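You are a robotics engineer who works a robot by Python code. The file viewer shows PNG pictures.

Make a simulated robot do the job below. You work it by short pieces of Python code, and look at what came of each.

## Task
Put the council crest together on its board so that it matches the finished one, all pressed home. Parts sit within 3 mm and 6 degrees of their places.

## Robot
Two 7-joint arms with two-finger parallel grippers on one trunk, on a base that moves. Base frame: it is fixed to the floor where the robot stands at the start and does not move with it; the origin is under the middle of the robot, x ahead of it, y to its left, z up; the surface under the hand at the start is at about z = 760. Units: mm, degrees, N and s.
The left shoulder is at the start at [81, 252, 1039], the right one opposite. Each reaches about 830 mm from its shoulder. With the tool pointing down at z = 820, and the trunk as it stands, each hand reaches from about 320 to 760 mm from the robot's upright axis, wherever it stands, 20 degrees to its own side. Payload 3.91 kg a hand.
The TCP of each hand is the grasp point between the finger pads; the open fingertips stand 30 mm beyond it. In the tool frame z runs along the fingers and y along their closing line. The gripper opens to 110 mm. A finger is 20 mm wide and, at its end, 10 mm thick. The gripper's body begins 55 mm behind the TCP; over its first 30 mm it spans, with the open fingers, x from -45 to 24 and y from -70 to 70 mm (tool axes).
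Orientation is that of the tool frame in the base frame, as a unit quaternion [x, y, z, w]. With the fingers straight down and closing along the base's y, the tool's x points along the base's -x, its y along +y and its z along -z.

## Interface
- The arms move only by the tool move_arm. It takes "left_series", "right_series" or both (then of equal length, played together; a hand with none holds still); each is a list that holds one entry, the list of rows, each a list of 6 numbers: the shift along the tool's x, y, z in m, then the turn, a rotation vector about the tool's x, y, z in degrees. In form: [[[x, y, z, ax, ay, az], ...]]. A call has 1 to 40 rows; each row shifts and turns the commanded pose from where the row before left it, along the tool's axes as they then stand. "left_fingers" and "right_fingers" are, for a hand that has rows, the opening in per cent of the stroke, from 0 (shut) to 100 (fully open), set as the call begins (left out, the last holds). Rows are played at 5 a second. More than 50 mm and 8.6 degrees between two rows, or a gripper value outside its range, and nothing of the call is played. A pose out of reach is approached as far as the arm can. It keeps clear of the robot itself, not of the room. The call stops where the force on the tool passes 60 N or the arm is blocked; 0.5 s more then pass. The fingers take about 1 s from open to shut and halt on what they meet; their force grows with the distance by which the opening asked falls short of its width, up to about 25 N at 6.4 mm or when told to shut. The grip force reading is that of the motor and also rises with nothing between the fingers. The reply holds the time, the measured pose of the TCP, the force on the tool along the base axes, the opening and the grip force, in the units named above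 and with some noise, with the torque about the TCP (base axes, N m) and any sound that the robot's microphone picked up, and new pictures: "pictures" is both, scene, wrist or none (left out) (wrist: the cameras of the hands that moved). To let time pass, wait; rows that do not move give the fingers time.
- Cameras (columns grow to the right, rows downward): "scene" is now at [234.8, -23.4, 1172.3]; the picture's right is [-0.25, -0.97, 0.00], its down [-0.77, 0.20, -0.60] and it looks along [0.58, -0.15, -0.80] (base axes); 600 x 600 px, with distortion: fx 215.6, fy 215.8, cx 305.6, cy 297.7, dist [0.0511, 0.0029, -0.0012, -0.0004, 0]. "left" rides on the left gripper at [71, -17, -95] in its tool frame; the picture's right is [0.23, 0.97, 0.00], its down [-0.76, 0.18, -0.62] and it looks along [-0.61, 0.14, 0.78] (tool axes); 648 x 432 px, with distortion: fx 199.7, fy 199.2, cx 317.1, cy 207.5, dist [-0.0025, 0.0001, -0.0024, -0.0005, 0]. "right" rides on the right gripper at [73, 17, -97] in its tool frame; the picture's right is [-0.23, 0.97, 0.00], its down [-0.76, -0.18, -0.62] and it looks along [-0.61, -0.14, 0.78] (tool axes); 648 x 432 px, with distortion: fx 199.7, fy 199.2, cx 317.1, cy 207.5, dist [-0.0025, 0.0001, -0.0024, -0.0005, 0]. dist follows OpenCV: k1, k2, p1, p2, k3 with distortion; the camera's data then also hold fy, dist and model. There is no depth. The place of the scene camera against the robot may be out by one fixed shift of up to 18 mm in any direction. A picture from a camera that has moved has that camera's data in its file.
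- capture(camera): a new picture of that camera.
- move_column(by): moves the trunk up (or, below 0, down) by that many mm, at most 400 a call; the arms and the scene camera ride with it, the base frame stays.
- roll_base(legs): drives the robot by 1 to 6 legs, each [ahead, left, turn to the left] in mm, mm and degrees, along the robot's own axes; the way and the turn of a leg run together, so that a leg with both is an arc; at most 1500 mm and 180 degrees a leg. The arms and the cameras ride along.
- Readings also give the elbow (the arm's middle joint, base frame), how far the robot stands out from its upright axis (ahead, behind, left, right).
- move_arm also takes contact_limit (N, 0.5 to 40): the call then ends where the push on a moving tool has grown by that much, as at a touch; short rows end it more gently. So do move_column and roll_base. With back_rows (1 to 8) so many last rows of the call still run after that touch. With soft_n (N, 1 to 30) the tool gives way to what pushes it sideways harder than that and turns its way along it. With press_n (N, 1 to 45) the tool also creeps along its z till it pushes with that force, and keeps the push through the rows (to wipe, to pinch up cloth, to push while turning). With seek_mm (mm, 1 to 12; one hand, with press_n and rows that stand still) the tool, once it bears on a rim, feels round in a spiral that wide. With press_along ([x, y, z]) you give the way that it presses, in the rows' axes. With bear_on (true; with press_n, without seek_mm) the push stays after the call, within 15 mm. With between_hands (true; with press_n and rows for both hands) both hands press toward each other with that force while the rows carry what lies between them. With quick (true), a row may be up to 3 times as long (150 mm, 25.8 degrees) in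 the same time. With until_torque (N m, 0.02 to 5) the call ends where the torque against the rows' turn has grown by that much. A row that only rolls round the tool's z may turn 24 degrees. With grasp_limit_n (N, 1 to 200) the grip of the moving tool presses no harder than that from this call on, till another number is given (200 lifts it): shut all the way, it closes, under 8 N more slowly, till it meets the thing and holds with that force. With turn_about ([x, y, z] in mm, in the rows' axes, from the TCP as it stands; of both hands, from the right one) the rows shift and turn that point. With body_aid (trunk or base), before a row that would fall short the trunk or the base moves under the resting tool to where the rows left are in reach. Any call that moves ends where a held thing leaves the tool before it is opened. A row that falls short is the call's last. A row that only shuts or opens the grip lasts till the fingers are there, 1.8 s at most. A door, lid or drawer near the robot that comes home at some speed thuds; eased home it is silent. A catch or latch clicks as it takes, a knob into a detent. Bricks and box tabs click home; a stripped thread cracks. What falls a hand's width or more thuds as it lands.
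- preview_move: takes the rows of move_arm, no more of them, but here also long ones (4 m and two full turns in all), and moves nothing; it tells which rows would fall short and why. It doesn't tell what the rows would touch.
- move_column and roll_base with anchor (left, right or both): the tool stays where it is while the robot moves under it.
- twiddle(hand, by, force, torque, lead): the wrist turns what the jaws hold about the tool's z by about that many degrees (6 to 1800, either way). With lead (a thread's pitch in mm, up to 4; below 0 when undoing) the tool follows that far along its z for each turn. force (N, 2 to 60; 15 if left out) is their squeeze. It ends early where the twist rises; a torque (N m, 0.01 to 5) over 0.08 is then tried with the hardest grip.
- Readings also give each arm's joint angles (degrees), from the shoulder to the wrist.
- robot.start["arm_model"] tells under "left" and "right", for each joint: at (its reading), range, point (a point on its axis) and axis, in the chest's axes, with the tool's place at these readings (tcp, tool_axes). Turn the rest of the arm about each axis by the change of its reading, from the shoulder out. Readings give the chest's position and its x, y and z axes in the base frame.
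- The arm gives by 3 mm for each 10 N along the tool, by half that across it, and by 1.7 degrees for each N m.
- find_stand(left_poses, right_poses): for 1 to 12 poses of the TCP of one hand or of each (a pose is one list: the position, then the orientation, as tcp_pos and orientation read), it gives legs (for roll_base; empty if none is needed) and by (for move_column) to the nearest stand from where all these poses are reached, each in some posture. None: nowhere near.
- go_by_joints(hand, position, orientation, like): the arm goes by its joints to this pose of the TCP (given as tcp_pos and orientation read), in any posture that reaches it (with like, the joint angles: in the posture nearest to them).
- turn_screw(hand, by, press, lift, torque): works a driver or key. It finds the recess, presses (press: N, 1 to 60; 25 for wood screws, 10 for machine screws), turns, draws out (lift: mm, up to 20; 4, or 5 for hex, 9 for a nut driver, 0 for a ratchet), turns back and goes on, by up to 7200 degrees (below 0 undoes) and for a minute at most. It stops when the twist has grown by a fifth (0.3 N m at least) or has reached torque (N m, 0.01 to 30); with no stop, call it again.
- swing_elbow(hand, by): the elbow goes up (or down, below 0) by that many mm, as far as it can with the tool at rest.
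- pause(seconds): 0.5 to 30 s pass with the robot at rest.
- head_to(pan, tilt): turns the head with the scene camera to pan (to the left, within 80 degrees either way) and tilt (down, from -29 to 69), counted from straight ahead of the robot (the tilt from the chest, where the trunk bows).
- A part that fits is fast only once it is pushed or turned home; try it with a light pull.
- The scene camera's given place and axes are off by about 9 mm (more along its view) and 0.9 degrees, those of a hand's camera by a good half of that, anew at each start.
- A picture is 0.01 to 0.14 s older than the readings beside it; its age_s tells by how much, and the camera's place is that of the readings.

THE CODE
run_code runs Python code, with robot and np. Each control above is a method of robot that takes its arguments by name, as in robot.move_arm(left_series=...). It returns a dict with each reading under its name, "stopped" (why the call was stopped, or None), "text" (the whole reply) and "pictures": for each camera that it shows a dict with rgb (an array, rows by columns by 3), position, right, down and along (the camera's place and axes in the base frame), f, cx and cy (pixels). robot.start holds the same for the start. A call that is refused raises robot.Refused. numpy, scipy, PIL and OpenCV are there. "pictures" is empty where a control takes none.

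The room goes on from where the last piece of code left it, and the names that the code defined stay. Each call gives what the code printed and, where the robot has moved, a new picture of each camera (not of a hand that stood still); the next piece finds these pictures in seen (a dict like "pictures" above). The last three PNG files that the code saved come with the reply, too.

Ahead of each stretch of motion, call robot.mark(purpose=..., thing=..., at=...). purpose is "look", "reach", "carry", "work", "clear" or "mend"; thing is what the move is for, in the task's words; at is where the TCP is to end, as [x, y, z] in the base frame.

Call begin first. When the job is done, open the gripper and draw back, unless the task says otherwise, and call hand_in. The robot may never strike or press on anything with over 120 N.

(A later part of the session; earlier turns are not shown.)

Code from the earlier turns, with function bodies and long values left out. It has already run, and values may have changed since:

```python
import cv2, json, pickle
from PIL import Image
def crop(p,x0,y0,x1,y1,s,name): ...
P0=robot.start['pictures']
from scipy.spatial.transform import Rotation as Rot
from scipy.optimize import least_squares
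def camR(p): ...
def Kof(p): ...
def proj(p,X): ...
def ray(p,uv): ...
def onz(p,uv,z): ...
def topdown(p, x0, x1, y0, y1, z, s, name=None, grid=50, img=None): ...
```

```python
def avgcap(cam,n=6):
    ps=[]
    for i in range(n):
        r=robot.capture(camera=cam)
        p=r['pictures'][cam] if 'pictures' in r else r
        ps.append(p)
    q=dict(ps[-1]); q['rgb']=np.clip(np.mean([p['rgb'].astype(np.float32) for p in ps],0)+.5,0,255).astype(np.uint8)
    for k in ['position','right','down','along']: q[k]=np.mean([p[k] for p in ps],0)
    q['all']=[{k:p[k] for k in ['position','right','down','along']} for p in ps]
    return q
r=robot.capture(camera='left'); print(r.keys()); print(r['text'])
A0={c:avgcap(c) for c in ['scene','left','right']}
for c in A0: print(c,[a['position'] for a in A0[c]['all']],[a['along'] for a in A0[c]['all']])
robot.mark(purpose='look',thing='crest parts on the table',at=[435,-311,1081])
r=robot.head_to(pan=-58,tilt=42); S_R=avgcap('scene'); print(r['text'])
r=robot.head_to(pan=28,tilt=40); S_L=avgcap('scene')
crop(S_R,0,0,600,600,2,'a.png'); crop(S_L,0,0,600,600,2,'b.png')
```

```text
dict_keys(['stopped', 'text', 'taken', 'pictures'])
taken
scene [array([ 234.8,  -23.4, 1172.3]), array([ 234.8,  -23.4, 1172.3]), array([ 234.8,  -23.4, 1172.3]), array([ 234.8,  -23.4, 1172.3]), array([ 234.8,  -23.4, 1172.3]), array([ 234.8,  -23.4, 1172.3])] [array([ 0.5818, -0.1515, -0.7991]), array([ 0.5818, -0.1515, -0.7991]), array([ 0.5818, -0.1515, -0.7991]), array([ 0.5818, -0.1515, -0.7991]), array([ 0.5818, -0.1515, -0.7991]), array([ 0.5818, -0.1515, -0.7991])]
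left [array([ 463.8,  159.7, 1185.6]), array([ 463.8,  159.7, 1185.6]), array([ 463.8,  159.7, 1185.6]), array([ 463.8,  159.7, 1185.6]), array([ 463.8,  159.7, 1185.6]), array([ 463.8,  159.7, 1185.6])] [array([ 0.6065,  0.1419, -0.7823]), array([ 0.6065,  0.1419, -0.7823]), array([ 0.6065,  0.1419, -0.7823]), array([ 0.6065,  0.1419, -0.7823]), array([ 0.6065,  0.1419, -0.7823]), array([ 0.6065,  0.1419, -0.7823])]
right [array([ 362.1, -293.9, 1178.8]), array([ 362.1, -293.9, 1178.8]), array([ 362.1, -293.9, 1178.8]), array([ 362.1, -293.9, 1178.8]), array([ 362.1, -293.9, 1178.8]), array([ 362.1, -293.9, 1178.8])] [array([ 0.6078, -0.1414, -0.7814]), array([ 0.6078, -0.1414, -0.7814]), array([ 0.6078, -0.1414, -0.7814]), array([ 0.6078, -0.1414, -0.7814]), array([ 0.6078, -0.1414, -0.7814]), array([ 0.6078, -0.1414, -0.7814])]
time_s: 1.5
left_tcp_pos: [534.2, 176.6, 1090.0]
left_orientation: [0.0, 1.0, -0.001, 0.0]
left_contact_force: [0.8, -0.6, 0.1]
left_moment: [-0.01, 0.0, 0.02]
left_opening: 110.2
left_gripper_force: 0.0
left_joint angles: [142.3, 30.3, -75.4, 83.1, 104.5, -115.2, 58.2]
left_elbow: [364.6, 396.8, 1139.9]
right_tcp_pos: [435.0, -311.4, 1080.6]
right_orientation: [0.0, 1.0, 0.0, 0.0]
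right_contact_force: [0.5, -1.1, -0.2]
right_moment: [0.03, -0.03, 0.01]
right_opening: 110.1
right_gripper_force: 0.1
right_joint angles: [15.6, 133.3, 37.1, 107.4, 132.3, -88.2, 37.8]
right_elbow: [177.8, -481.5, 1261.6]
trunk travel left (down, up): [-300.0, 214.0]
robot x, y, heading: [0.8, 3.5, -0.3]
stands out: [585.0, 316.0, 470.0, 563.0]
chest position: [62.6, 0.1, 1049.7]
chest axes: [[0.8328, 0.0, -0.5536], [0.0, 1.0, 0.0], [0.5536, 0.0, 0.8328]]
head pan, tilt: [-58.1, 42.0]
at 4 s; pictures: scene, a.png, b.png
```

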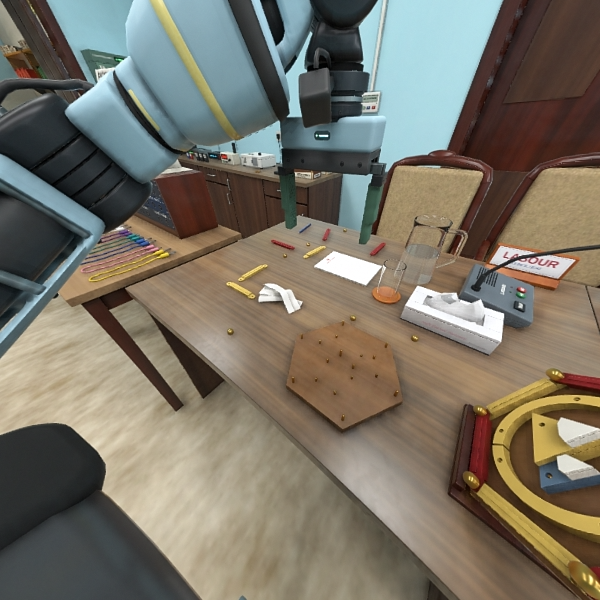

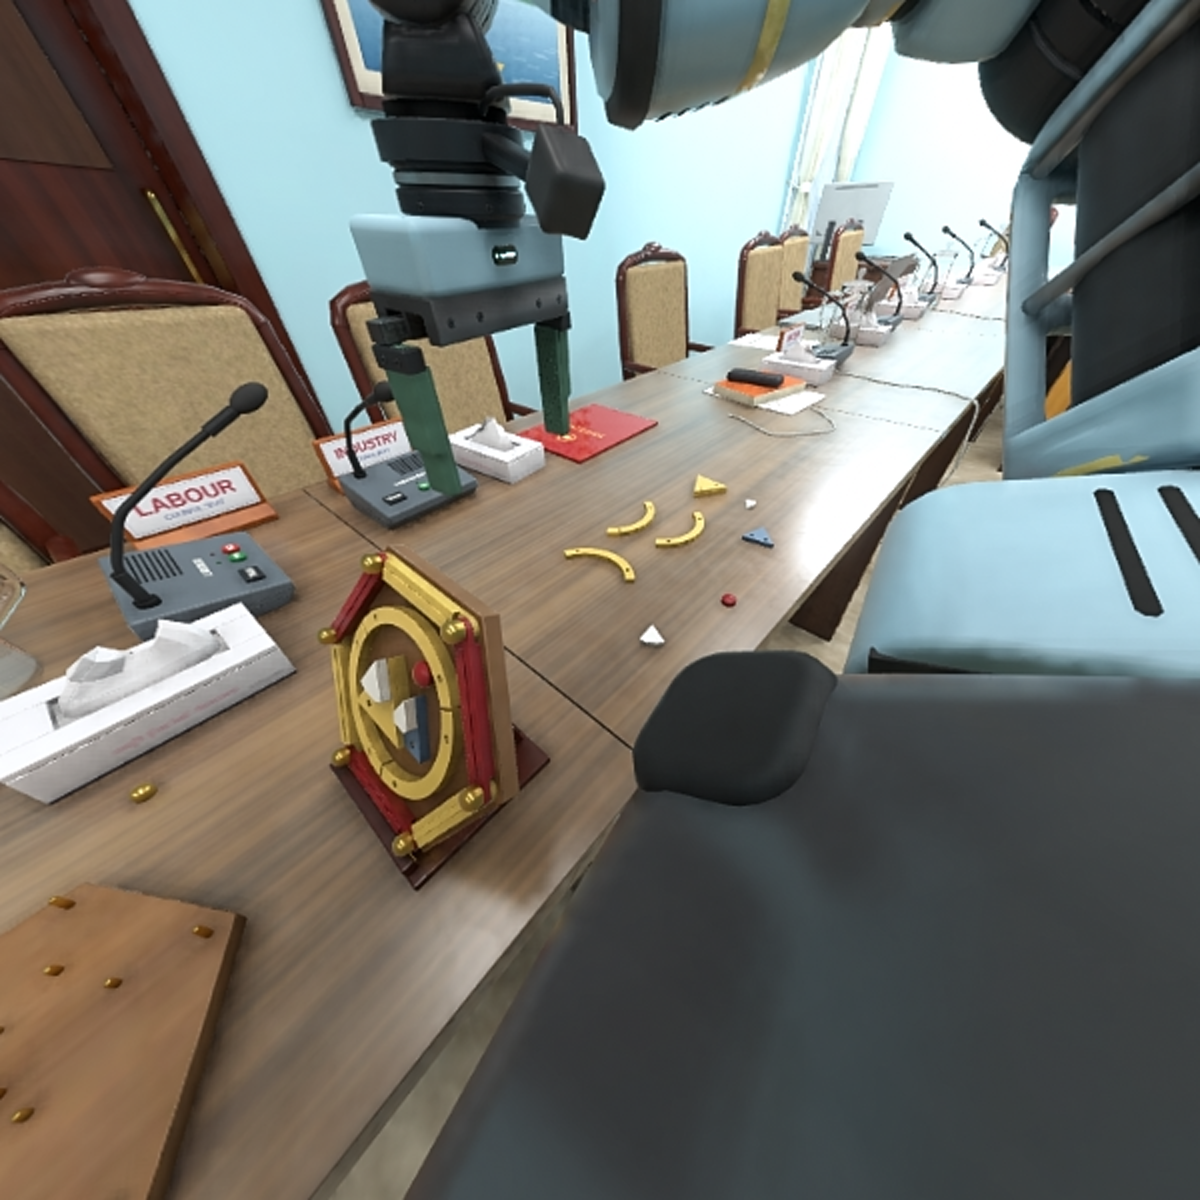

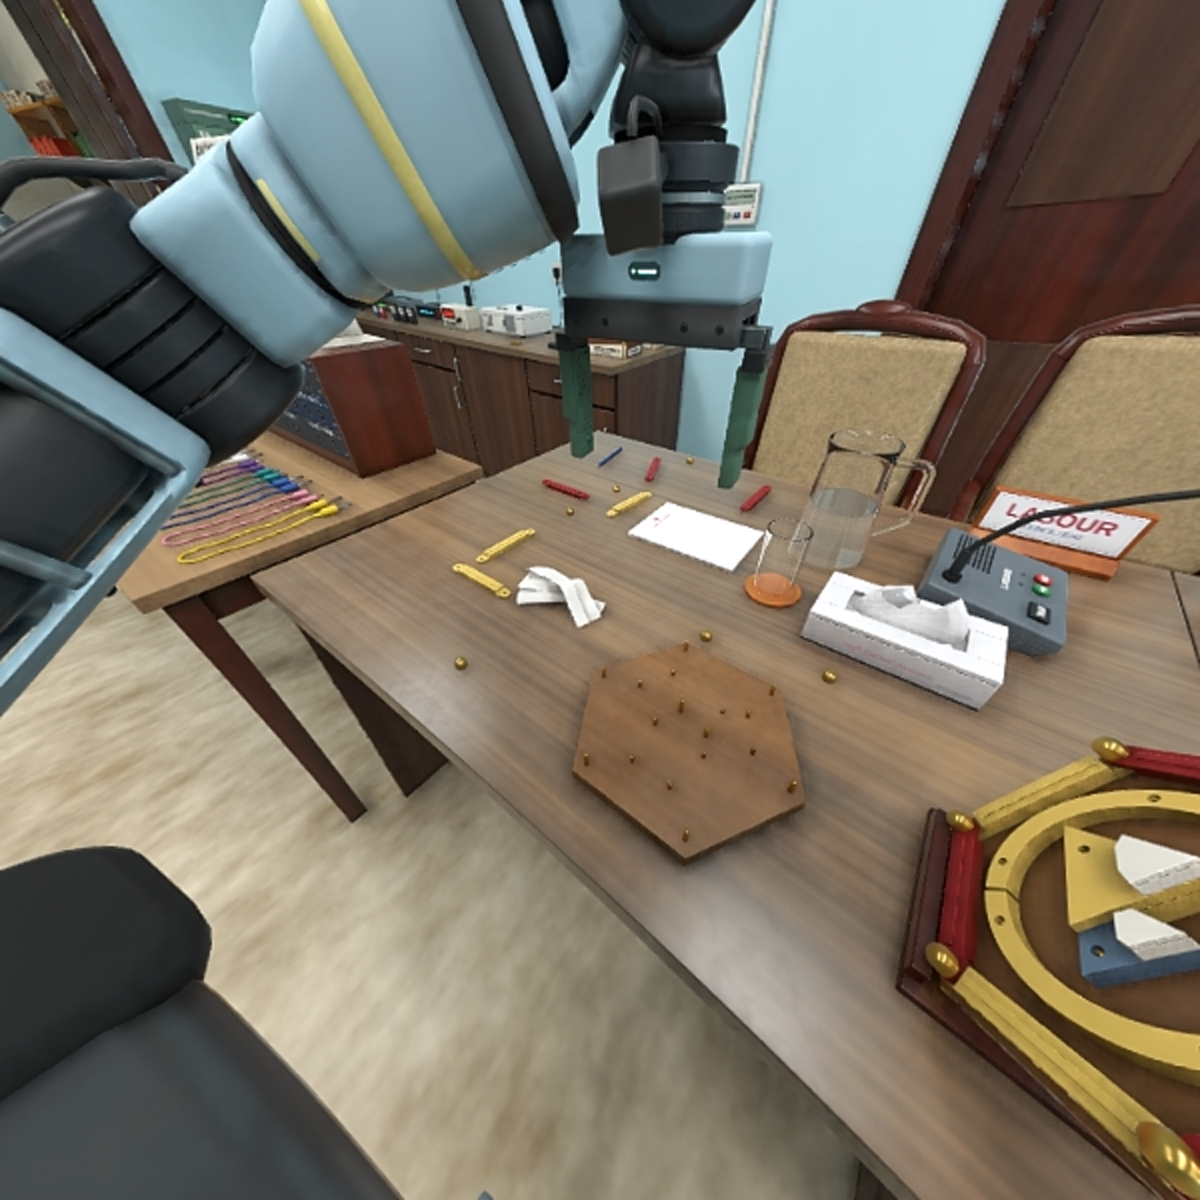

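```python
def unz(pts,x0,y0,s): return (np.array(pts,float)+.5)/s-.5+np.array([x0,y0])
b0=unz([(580,122),(765,465),(485,985),(190,960),(137,645),(282,293)],300,195,7)
bR=unz([(372,563),(454,630),(471,798),(402,845),(341,757),(326,636)],0,0,2)
def tri(obs):
    A=np.zeros((3,3));b=np.zeros(3)
    for p,uv in obs:
        d=ray(p,uv)[0];M=np.eye(3)-np.outer(d,d);A+=M;b+=M@p['position']
    return np.linalg.solve(A,b)
Rh=113.
def hexpts(R): return np.array([[R*np.cos(a),R*np.sin(a),0] for a in np.radians([120,60,0,-60,-120,180])])
def res(v):
    X=hexpts(Rh)@Rot.from_rotvec(v[:3]).as_matrix().T+v[3:6]
    return np.r_[(proj(A0['scene'],X)-b0).ravel(),(proj(S_R,X)-bR).ravel()]
R0=np.array([[-1,0,0],[0,0,1],[0,1,0]]).T
s=least_squares(res,np.r_[Rot.from_matrix(R0).as_rotvec(),450,-130,880]); print(s.x,s.fun.round(1))
Rref=Rot.from_rotvec(s.x[:3]).as_matrix(); tref=s.x[3:6]; print(Rref); print(hexpts(Rh)@Rref.T+tref)
def planeview(p,R,t,zoff,half=140,s=4):
    n=int(2*half*s); u=(np.arange(n)+.5)/s-half
    U,V=np.meshgrid(u,-u)
    X=np.stack([U.ravel(),V.ravel(),np.full(U.size,zoff)],1)@R.T+t
    uv=proj(p,X).reshape(n,n,2).astype(np.float32)
    return cv2.remap(p['rgb'],uv[...,0],uv[...,1],cv2.INTER_CUBIC)
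Image.fromarray(planeview(A0['scene'],Rref,tref,-10)).save('a.png')
Image.fromarray(planeview(S_L,Rref,tref,-10)).save('b.png')
topdown(A0['left'],390,670,-30,250,775,4,'c.png',20)
```

```text
[ 1.39064474e-01  1.53112848e+00  2.57986821e+00  4.63141325e+02
 -1.67916925e+02  8.89727220e+02] [ 0.8  0.3  0.9  0.2  0.8 -0.4  0.2 -0.2  0.3 -0.2  0.7  0.7 -0.7  0.9
 -1.   1.  -0.5 -0.3 -0.2 -0.4 -0.7  0.1 -0.1  0.4]
[[-0.98617587 -0.07148622  0.14948868]
 [ 0.16546492 -0.47308126  0.86534125]
 [ 0.00886032  0.8781138   0.47836979]]
[[ 511.86455846 -223.56183695  975.15959224]
 [ 400.4266846  -204.86430144  976.1608084 ]
 [ 351.70345107 -149.21938939  890.72843586]
 [ 414.41809141 -112.27201286  804.29484716]
 [ 525.85596527 -130.96954837  803.29363101]
 [ 574.5791988  -186.61446041  888.72600355]]
at 4 s; pictures: a.png, b.png, c.png
```

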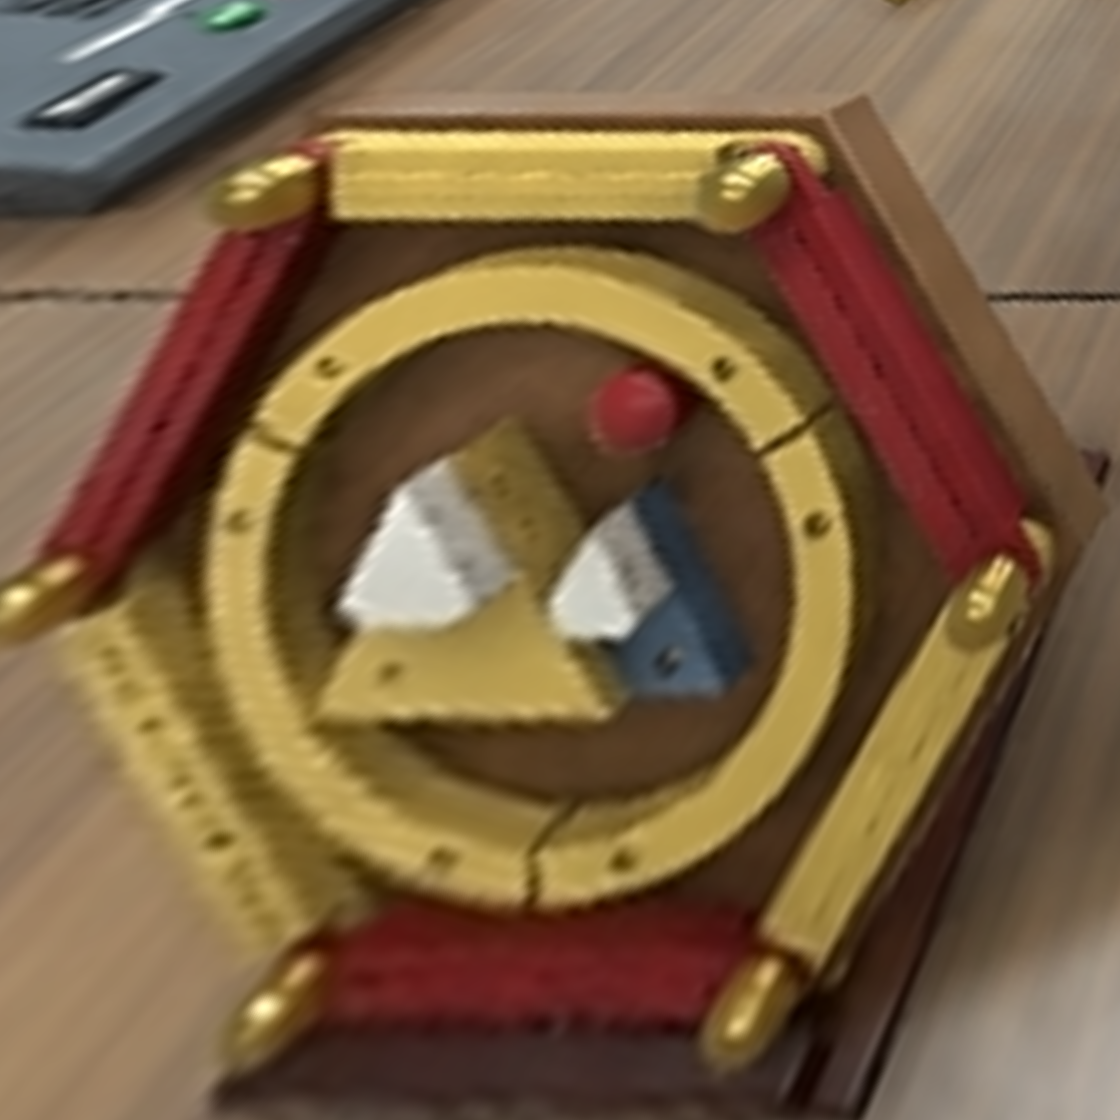

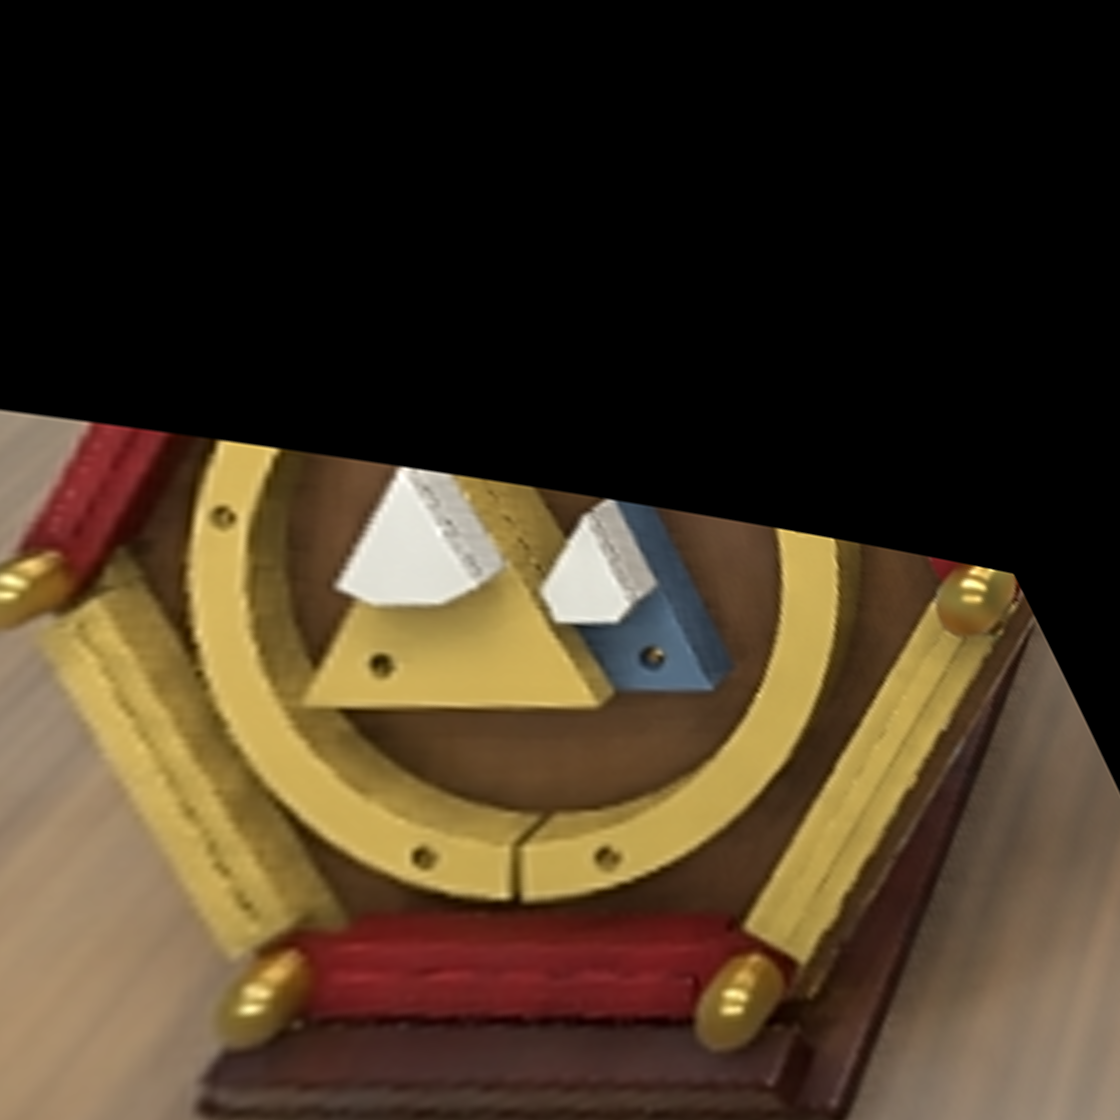

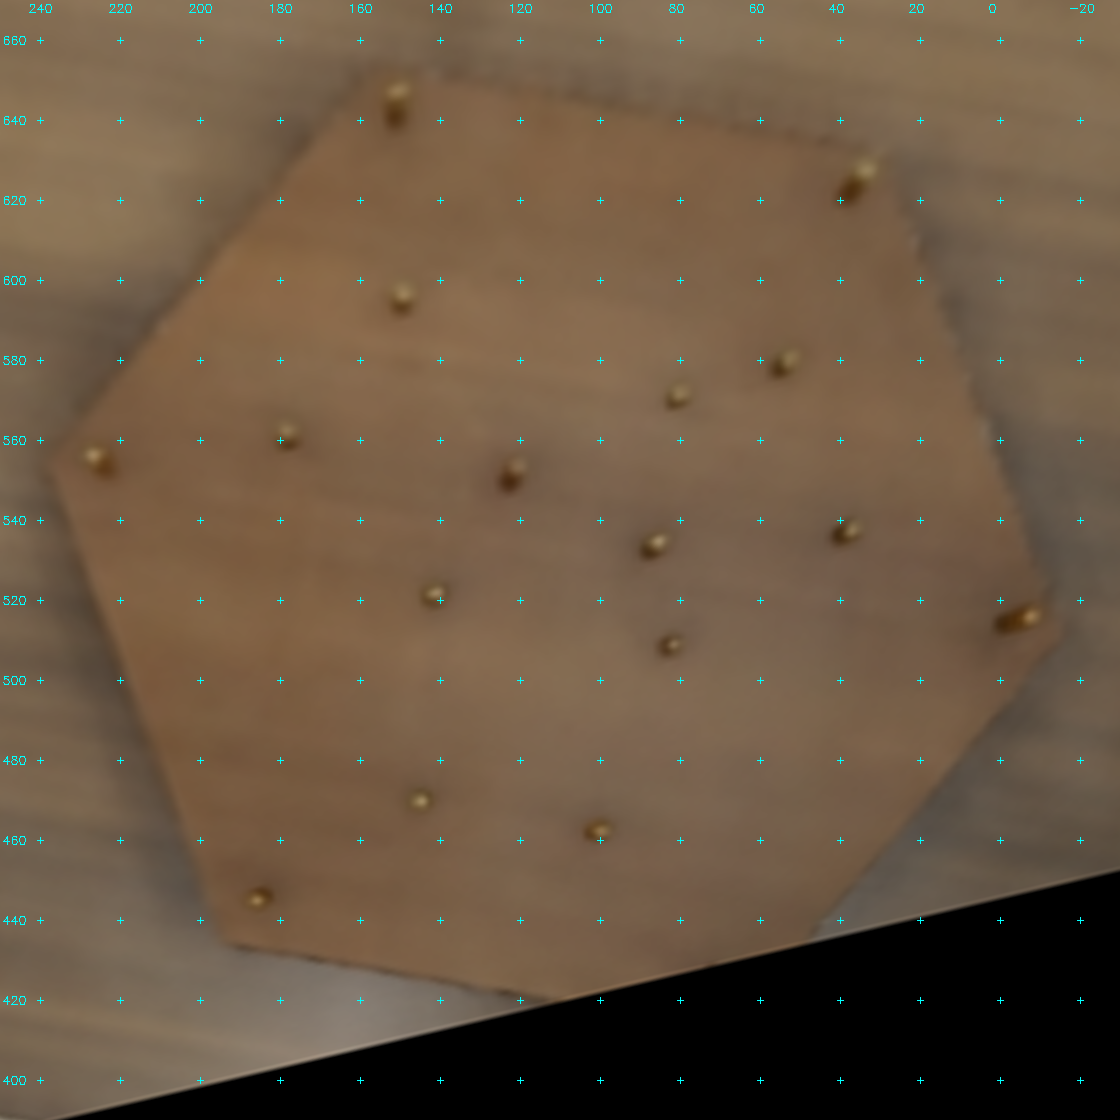

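```python
def Rdown(yaw,lean=0,leandir=None):
    # yaw: heading of the tool's -x (0 = start orientation); lean: fingers tilt toward leandir (deg)
    R=Rot.from_euler('z',yaw,degrees=True)*Rot.from_quat([0,1,0,0])
    if lean:
        a=np.radians(yaw if leandir is None else leandir)
        ax=np.array([np.sin(a),-np.cos(a),0])
        R=Rot.from_rotvec(ax*np.radians(lean))*R
    return R
print(Rdown(0,30).as_matrix()[:,2])
def pose(p,R): return list(map(float,p))+list(map(float,R.as_quat()))
for nm,kw in [('farball',dict(left_poses=[pose([1235,365,792],Rdown(0))])),
 ('farball lean',dict(left_poses=[pose([1235,365,792],Rdown(0,30))])),
 ('farball R',dict(right_poses=[pose([1235,365,792],Rdown(0))])),
 ('red1',dict(left_poses=[pose([1160,430,792],Rdown(10))])),
 ('red2',dict(left_poses=[pose([1130,175,792],Rdown(-10))])),
 ('gold',dict(left_poses=[pose([980,405,792],Rdown(-10))])),
 ('goldm',dict(right_poses=[pose([470,-880,792],Rdown(-10))])),
 ('goldm+board',dict(right_poses=[pose([470,-880,792],Rdown(-10)),pose([530,120,810],Rdown(-10))])),
 ('board R',dict(right_poses=[pose([530,120,810],Rdown(-10))])),
 ]:
    try:
        r=robot.find_stand(**kw); print(nm,r['text'])
    except Exception as e: print(nm,e)
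print(onz(P0['scene'],[(255,545),(355,500),(355,430),(92,467),(55,512)],0))
print(onz(S_L,[(176,410),(203,398),(245,598)],0), onz(S_R,[(414,320),(395,310)],0))
topdown(S_L,-200,1700,-300,1500,760,0.6,'a.png',100)
topdown(S_R,-200,1200,-1500,200,760,0.7,'b.png',100)
topdown(A0['scene'],-200,1200,-900,900,0,0.7,'c.png',100)
```

```text
[ 0.5        0.        -0.8660254]
farball legs: None
by: None
farball lean legs: None
by: None
farball R legs: [[1200.0, 1050.0, 0.0]]
by: -300.0
red1 legs: None
by: None
red2 legs: None
by: None
gold legs: [[300.0, 150.0, 0.0], [0.0, 0.0, -15.0]]
by: 0.0
goldm legs: [[-75.0, -375.0, 0.0]]
by: -100.0
goldm+board legs: [[0.0, -225.0, 0.0], [0.0, 0.0, 30.0]]
by: -100.0
board R legs: [[75.0, 75.0, 0.0]]
by: 0.0
[[  75.40112692  202.36972697    0.        ]
 [  86.89880787 -183.69340686    0.        ]
 [ 295.34632789 -273.77215319    0.        ]
 [ 469.92469221  816.0201862     0.        ]
 [ 366.82240901  891.14923691    0.        ]]
[[376.89536823 890.01991926   0.        ]
 [482.81402985 815.85702963   0.        ]
 [118.38981813 200.21609852   0.        ]] [[   98.26449671 -1424.98603888     0.        ]
 [  241.64261441 -1456.36734902     0.        ]]
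at 4 s; pictures: scene, a.png, b.png, c.png
```

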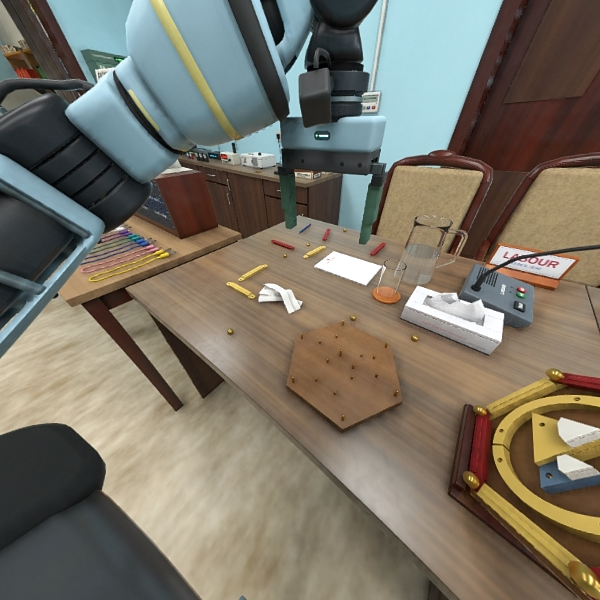

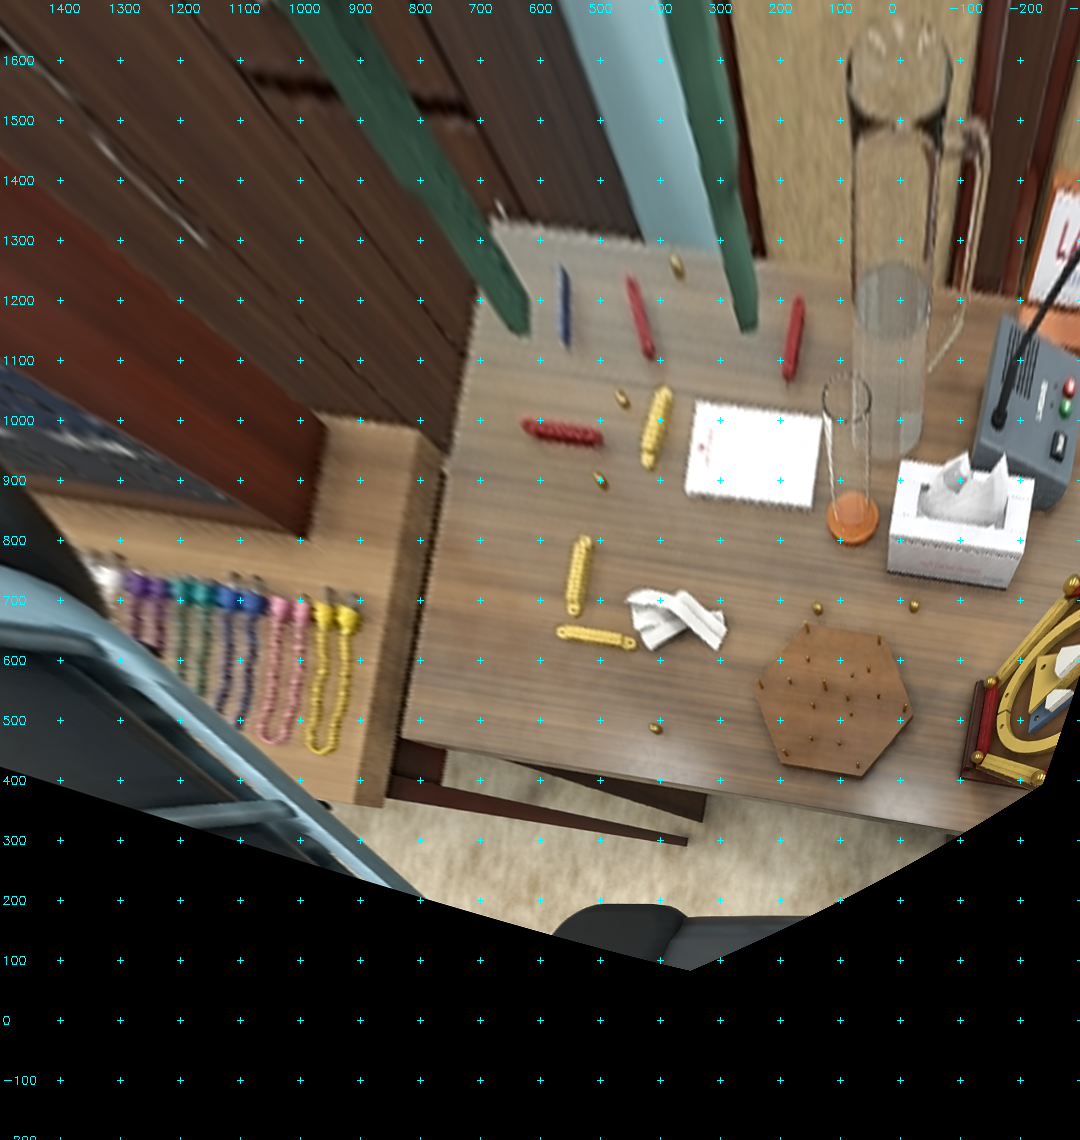

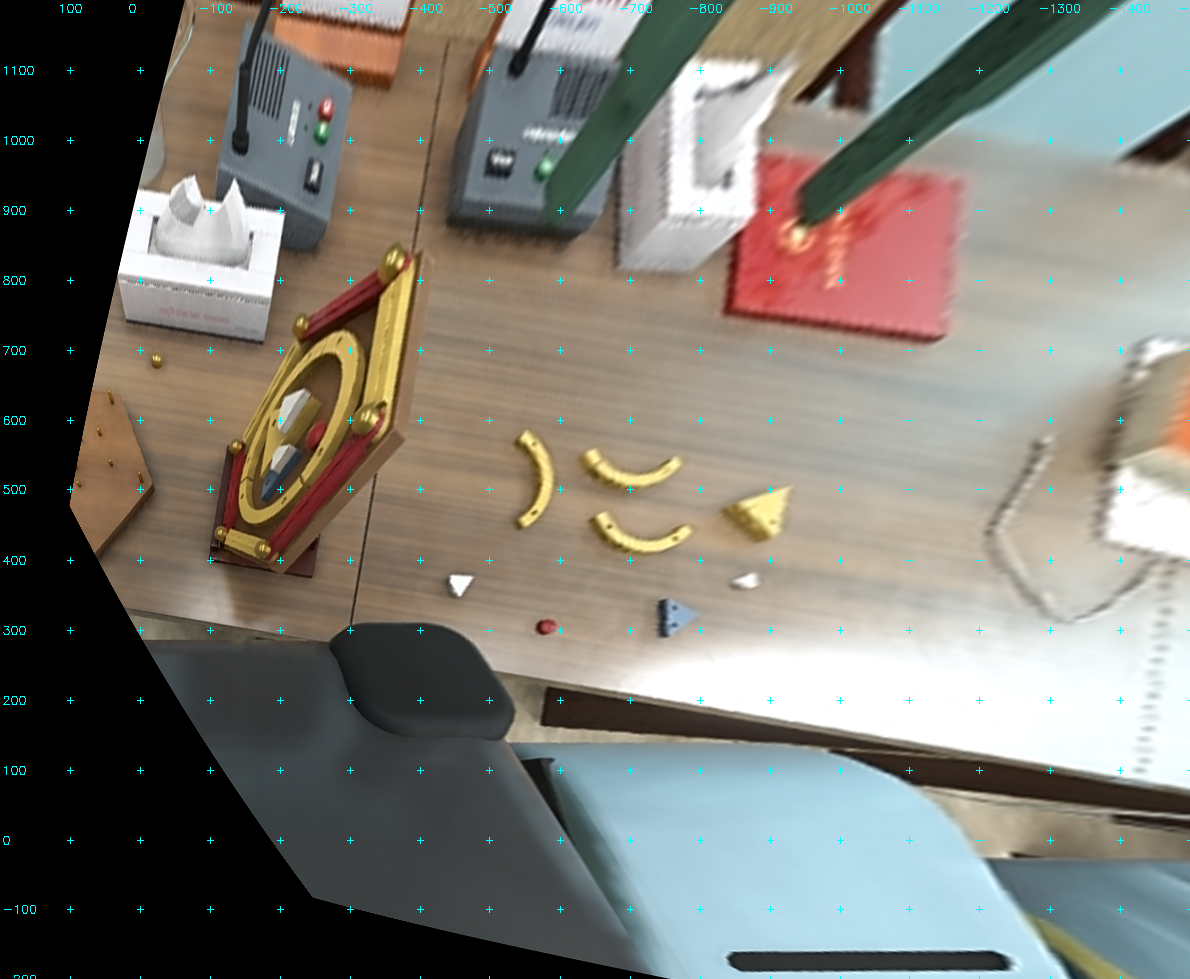

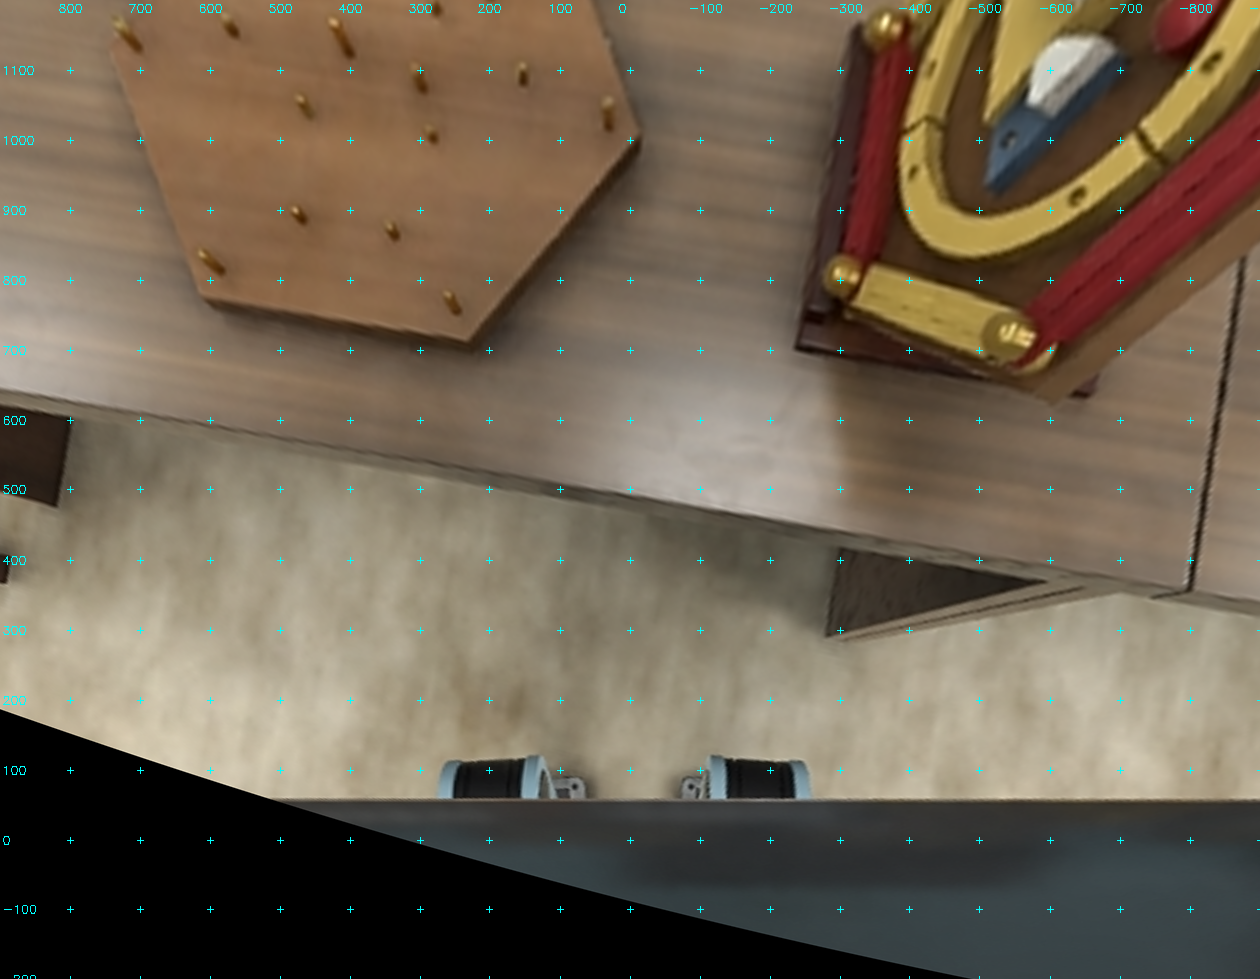

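```python
import time
def fs(**kw):
    r=robot.find_stand(**kw); return r.get('legs'),r.get('by')
t=time.time()
for nm,p in [('farball',(1245,370)),('red1',(1165,430)),('red2',(1130,175)),('ball2',(1030,460)),('red3',(978,562))]:
    for lean in [0,20,35,50,65]:
        R=Rdown(-10,lean); tip=np.array([p[0],p[1],768.]); tcp=tip-R.as_matrix()[:,2]*22
        print(nm,lean,'L',fs(left_poses=[pose(tcp,R)]),'R',fs(right_poses=[pose(tcp,R)]),round(time.time()-t))
```

```text
farball 0 L (None, None) R ([[1200.0, 1050.0, 0.0]], -300.0) 1
farball 20 L (None, None) R ([[1200.0, 1050.0, 0.0]], -300.0) 3
farball 35 L ([[300.0, 300.0, 0.0], [0.0, 0.0, -60.0]], 100.0) R ([[1200.0, 1050.0, 0.0]], -300.0) 5
farball 50 L ([[300.0, 300.0, 0.0], [0.0, 0.0, -60.0]], 100.0) R ([[1200.0, 1050.0, 0.0]], -300.0) 7
farball 65 L ([[300.0, 300.0, 0.0], [0.0, 0.0, -60.0]], 100.0) R ([[225.0, 450.0, 0.0], [0.0, 0.0, 60.0]], 0.0) 8
red1 0 L (None, None) R ([[1200.0, 1050.0, 0.0]], -300.0) 9
red1 20 L ([[300.0, 300.0, 0.0], [0.0, 0.0, -60.0]], 100.0) R ([[1200.0, 1050.0, 0.0]], -300.0) 11
red1 35 L ([[300.0, 375.0, 0.0], [0.0, 0.0, -60.0]], 100.0) R ([[225.0, 450.0, 0.0], [0.0, 0.0, 60.0]], 0.0) 12
red1 50 L ([[300.0, 375.0, 0.0], [0.0, 0.0, -30.0]], 0.0) R ([[225.0, 450.0, 0.0], [0.0, 0.0, 60.0]], 0.0) 14
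red1 65 L ([[300.0, 375.0, 0.0], [0.0, 0.0, -30.0]], 0.0) R ([[225.0, 450.0, 0.0], [0.0, 0.0, 60.0]], 0.0) 15
red2 0 L (None, None) R (None, None) 17
red2 20 L ([[300.0, 300.0, 0.0], [0.0, 0.0, -60.0]], 100.0) R ([[375.0, 450.0, 0.0], [0.0, 0.0, 15.0]], 100.0) 19
red2 35 L ([[300.0, 300.0, 0.0], [0.0, 0.0, -60.0]], 100.0) R ([[375.0, 450.0, 0.0], [0.0, 0.0, 15.0]], 100.0) 20
red2 50 L ([[300.0, 75.0, 0.0], [0.0, 0.0, -30.0]], 100.0) R ([[375.0, 450.0, 0.0], [0.0, 0.0, 15.0]], 100.0) 22
red2 65 L ([[225.0, 300.0, 0.0], [0.0, 0.0, -60.0]], 0.0) R ([[300.0, 450.0, 0.0], [0.0, 0.0, 15.0]], 0.0) 24
ball2 0 L ([[300.0, 300.0, 0.0], [0.0, 0.0, -60.0]], 100.0) R ([[225.0, 450.0, 0.0], [0.0, 0.0, 60.0]], 0.0) 25
ball2 20 L ([[300.0, 225.0, 0.0], [0.0, 0.0, -15.0]], 0.0) R ([[375.0, 525.0, 0.0], [0.0, 0.0, 15.0]], 100.0) 27
ball2 35 L ([[300.0, 150.0, 0.0], [0.0, 0.0, -15.0]], 0.0) R ([[300.0, 525.0, 0.0], [0.0, 0.0, 15.0]], 0.0) 28
ball2 50 L ([[300.0, 225.0, 0.0]], 0.0) R ([[300.0, 450.0, 0.0], [0.0, 0.0, 15.0]], 0.0) 30
ball2 65 L ([[300.0, 225.0, 0.0]], 0.0) R ([[300.0, 450.0, 0.0], [0.0, 0.0, 15.0]], 0.0) 32
red3 0 L ([[300.0, 375.0, 0.0], [0.0, 0.0, -30.0]], 0.0) R ([[225.0, 525.0, 0.0], [0.0, 0.0, 60.0]], 0.0) 34
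red3 20 L ([[300.0, 150.0, 0.0], [0.0, 0.0, -15.0]], 0.0) R ([[375.0, 525.0, 0.0], [0.0, 0.0, 15.0]], 100.0) 35
red3 35 L ([[300.0, 225.0, 0.0]], 0.0) R ([[300.0, 525.0, 0.0], [0.0, 0.0, 15.0]], 0.0) 37
red3 50 L ([[225.0, 225.0, 0.0]], -100.0) R ([[300.0, 525.0, 0.0], [0.0, 0.0, 15.0]], 0.0) 38
red3 65 L ([[225.0, 150.0, 0.0]], -100.0) R ([[300.0, 525.0, 0.0], [0.0, 0.0, 15.0]], 0.0) 40
at 4 s; pictures: scene
```

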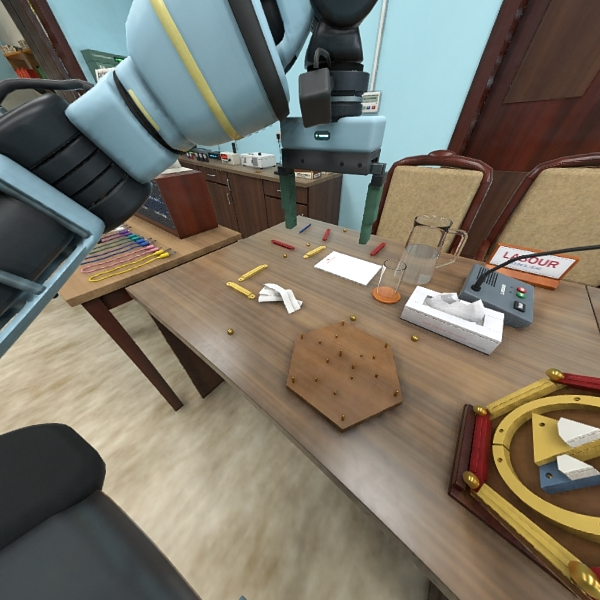

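```python
crop(A0['right'],370,0,470,205,7,'a.png')
crop(S_L,440,355,600,600,6,'b.png')
crop(A0['left'],0,0,170,115,8,'c.png')
```

```text
at 4 s; pictures: a.png, b.png, c.png
```

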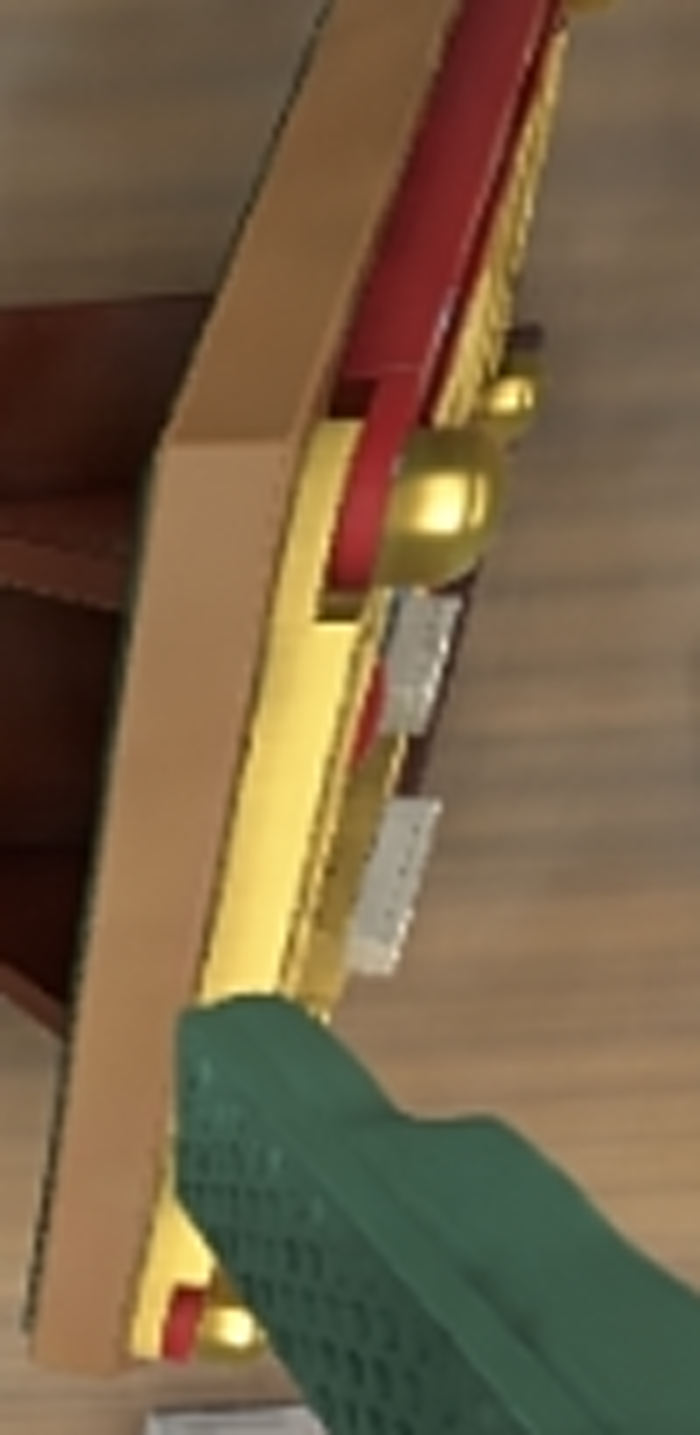

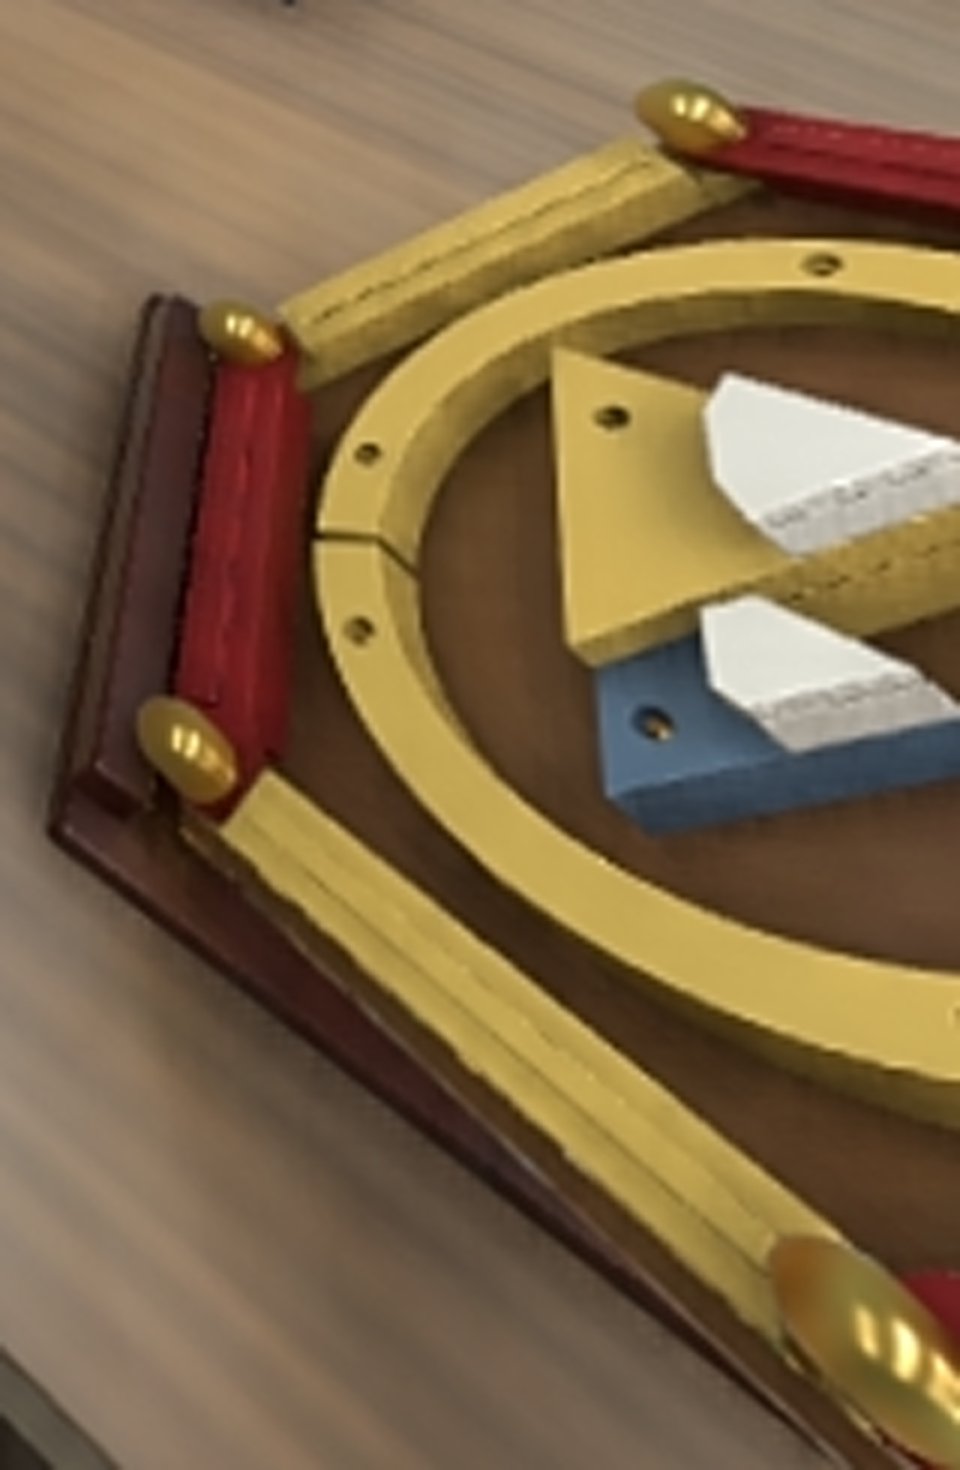

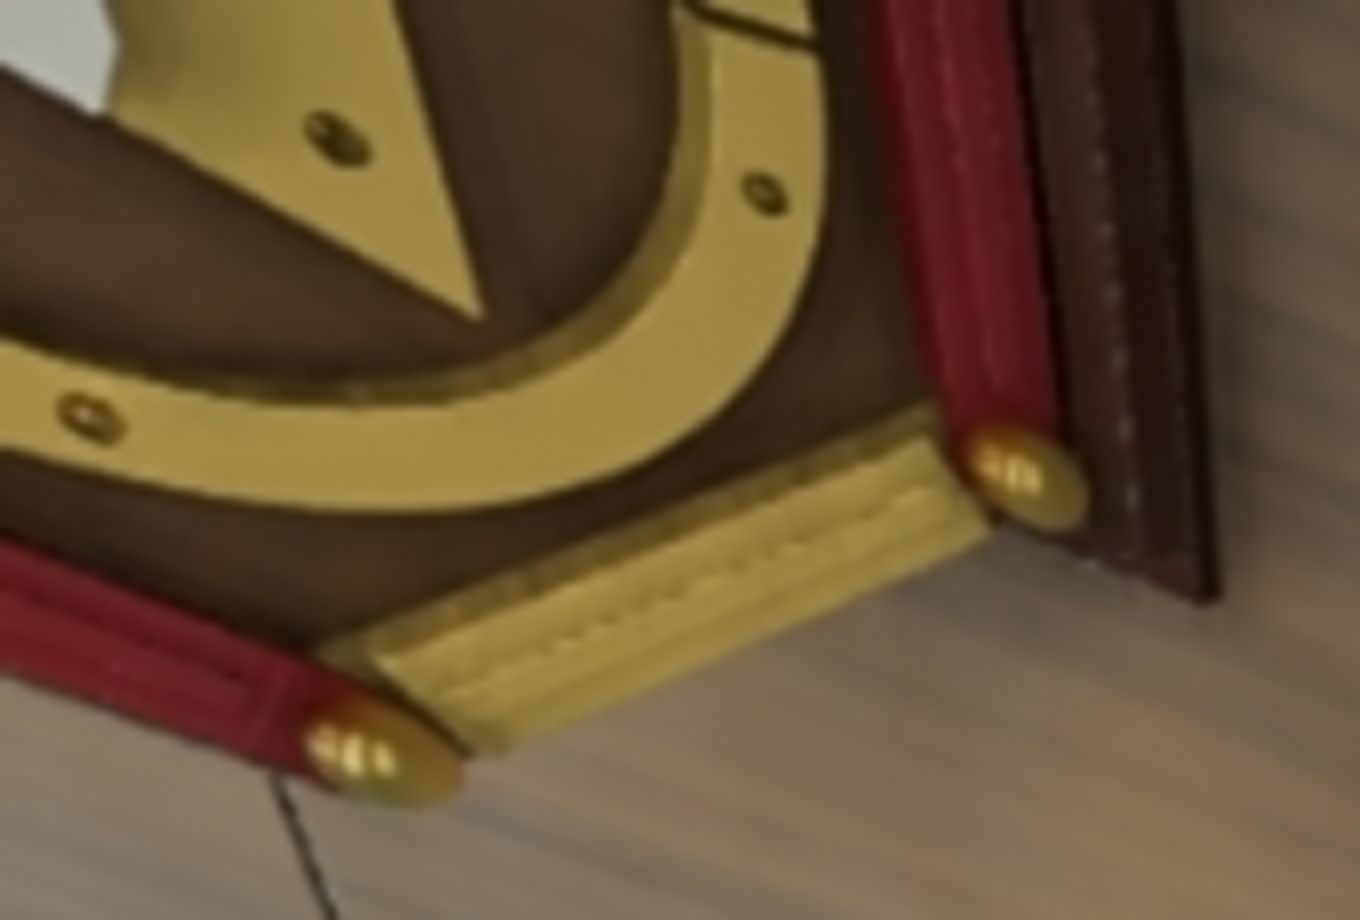

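```python
crop(S_R,150,260,280,450,7,'a.png')
crop(S_L,215,215,400,320,8,'b.png')
crop(A0['scene'],310,200,440,355,8,'c.png')
```

```text
at 4 s; pictures: a.png, b.png, c.png
```

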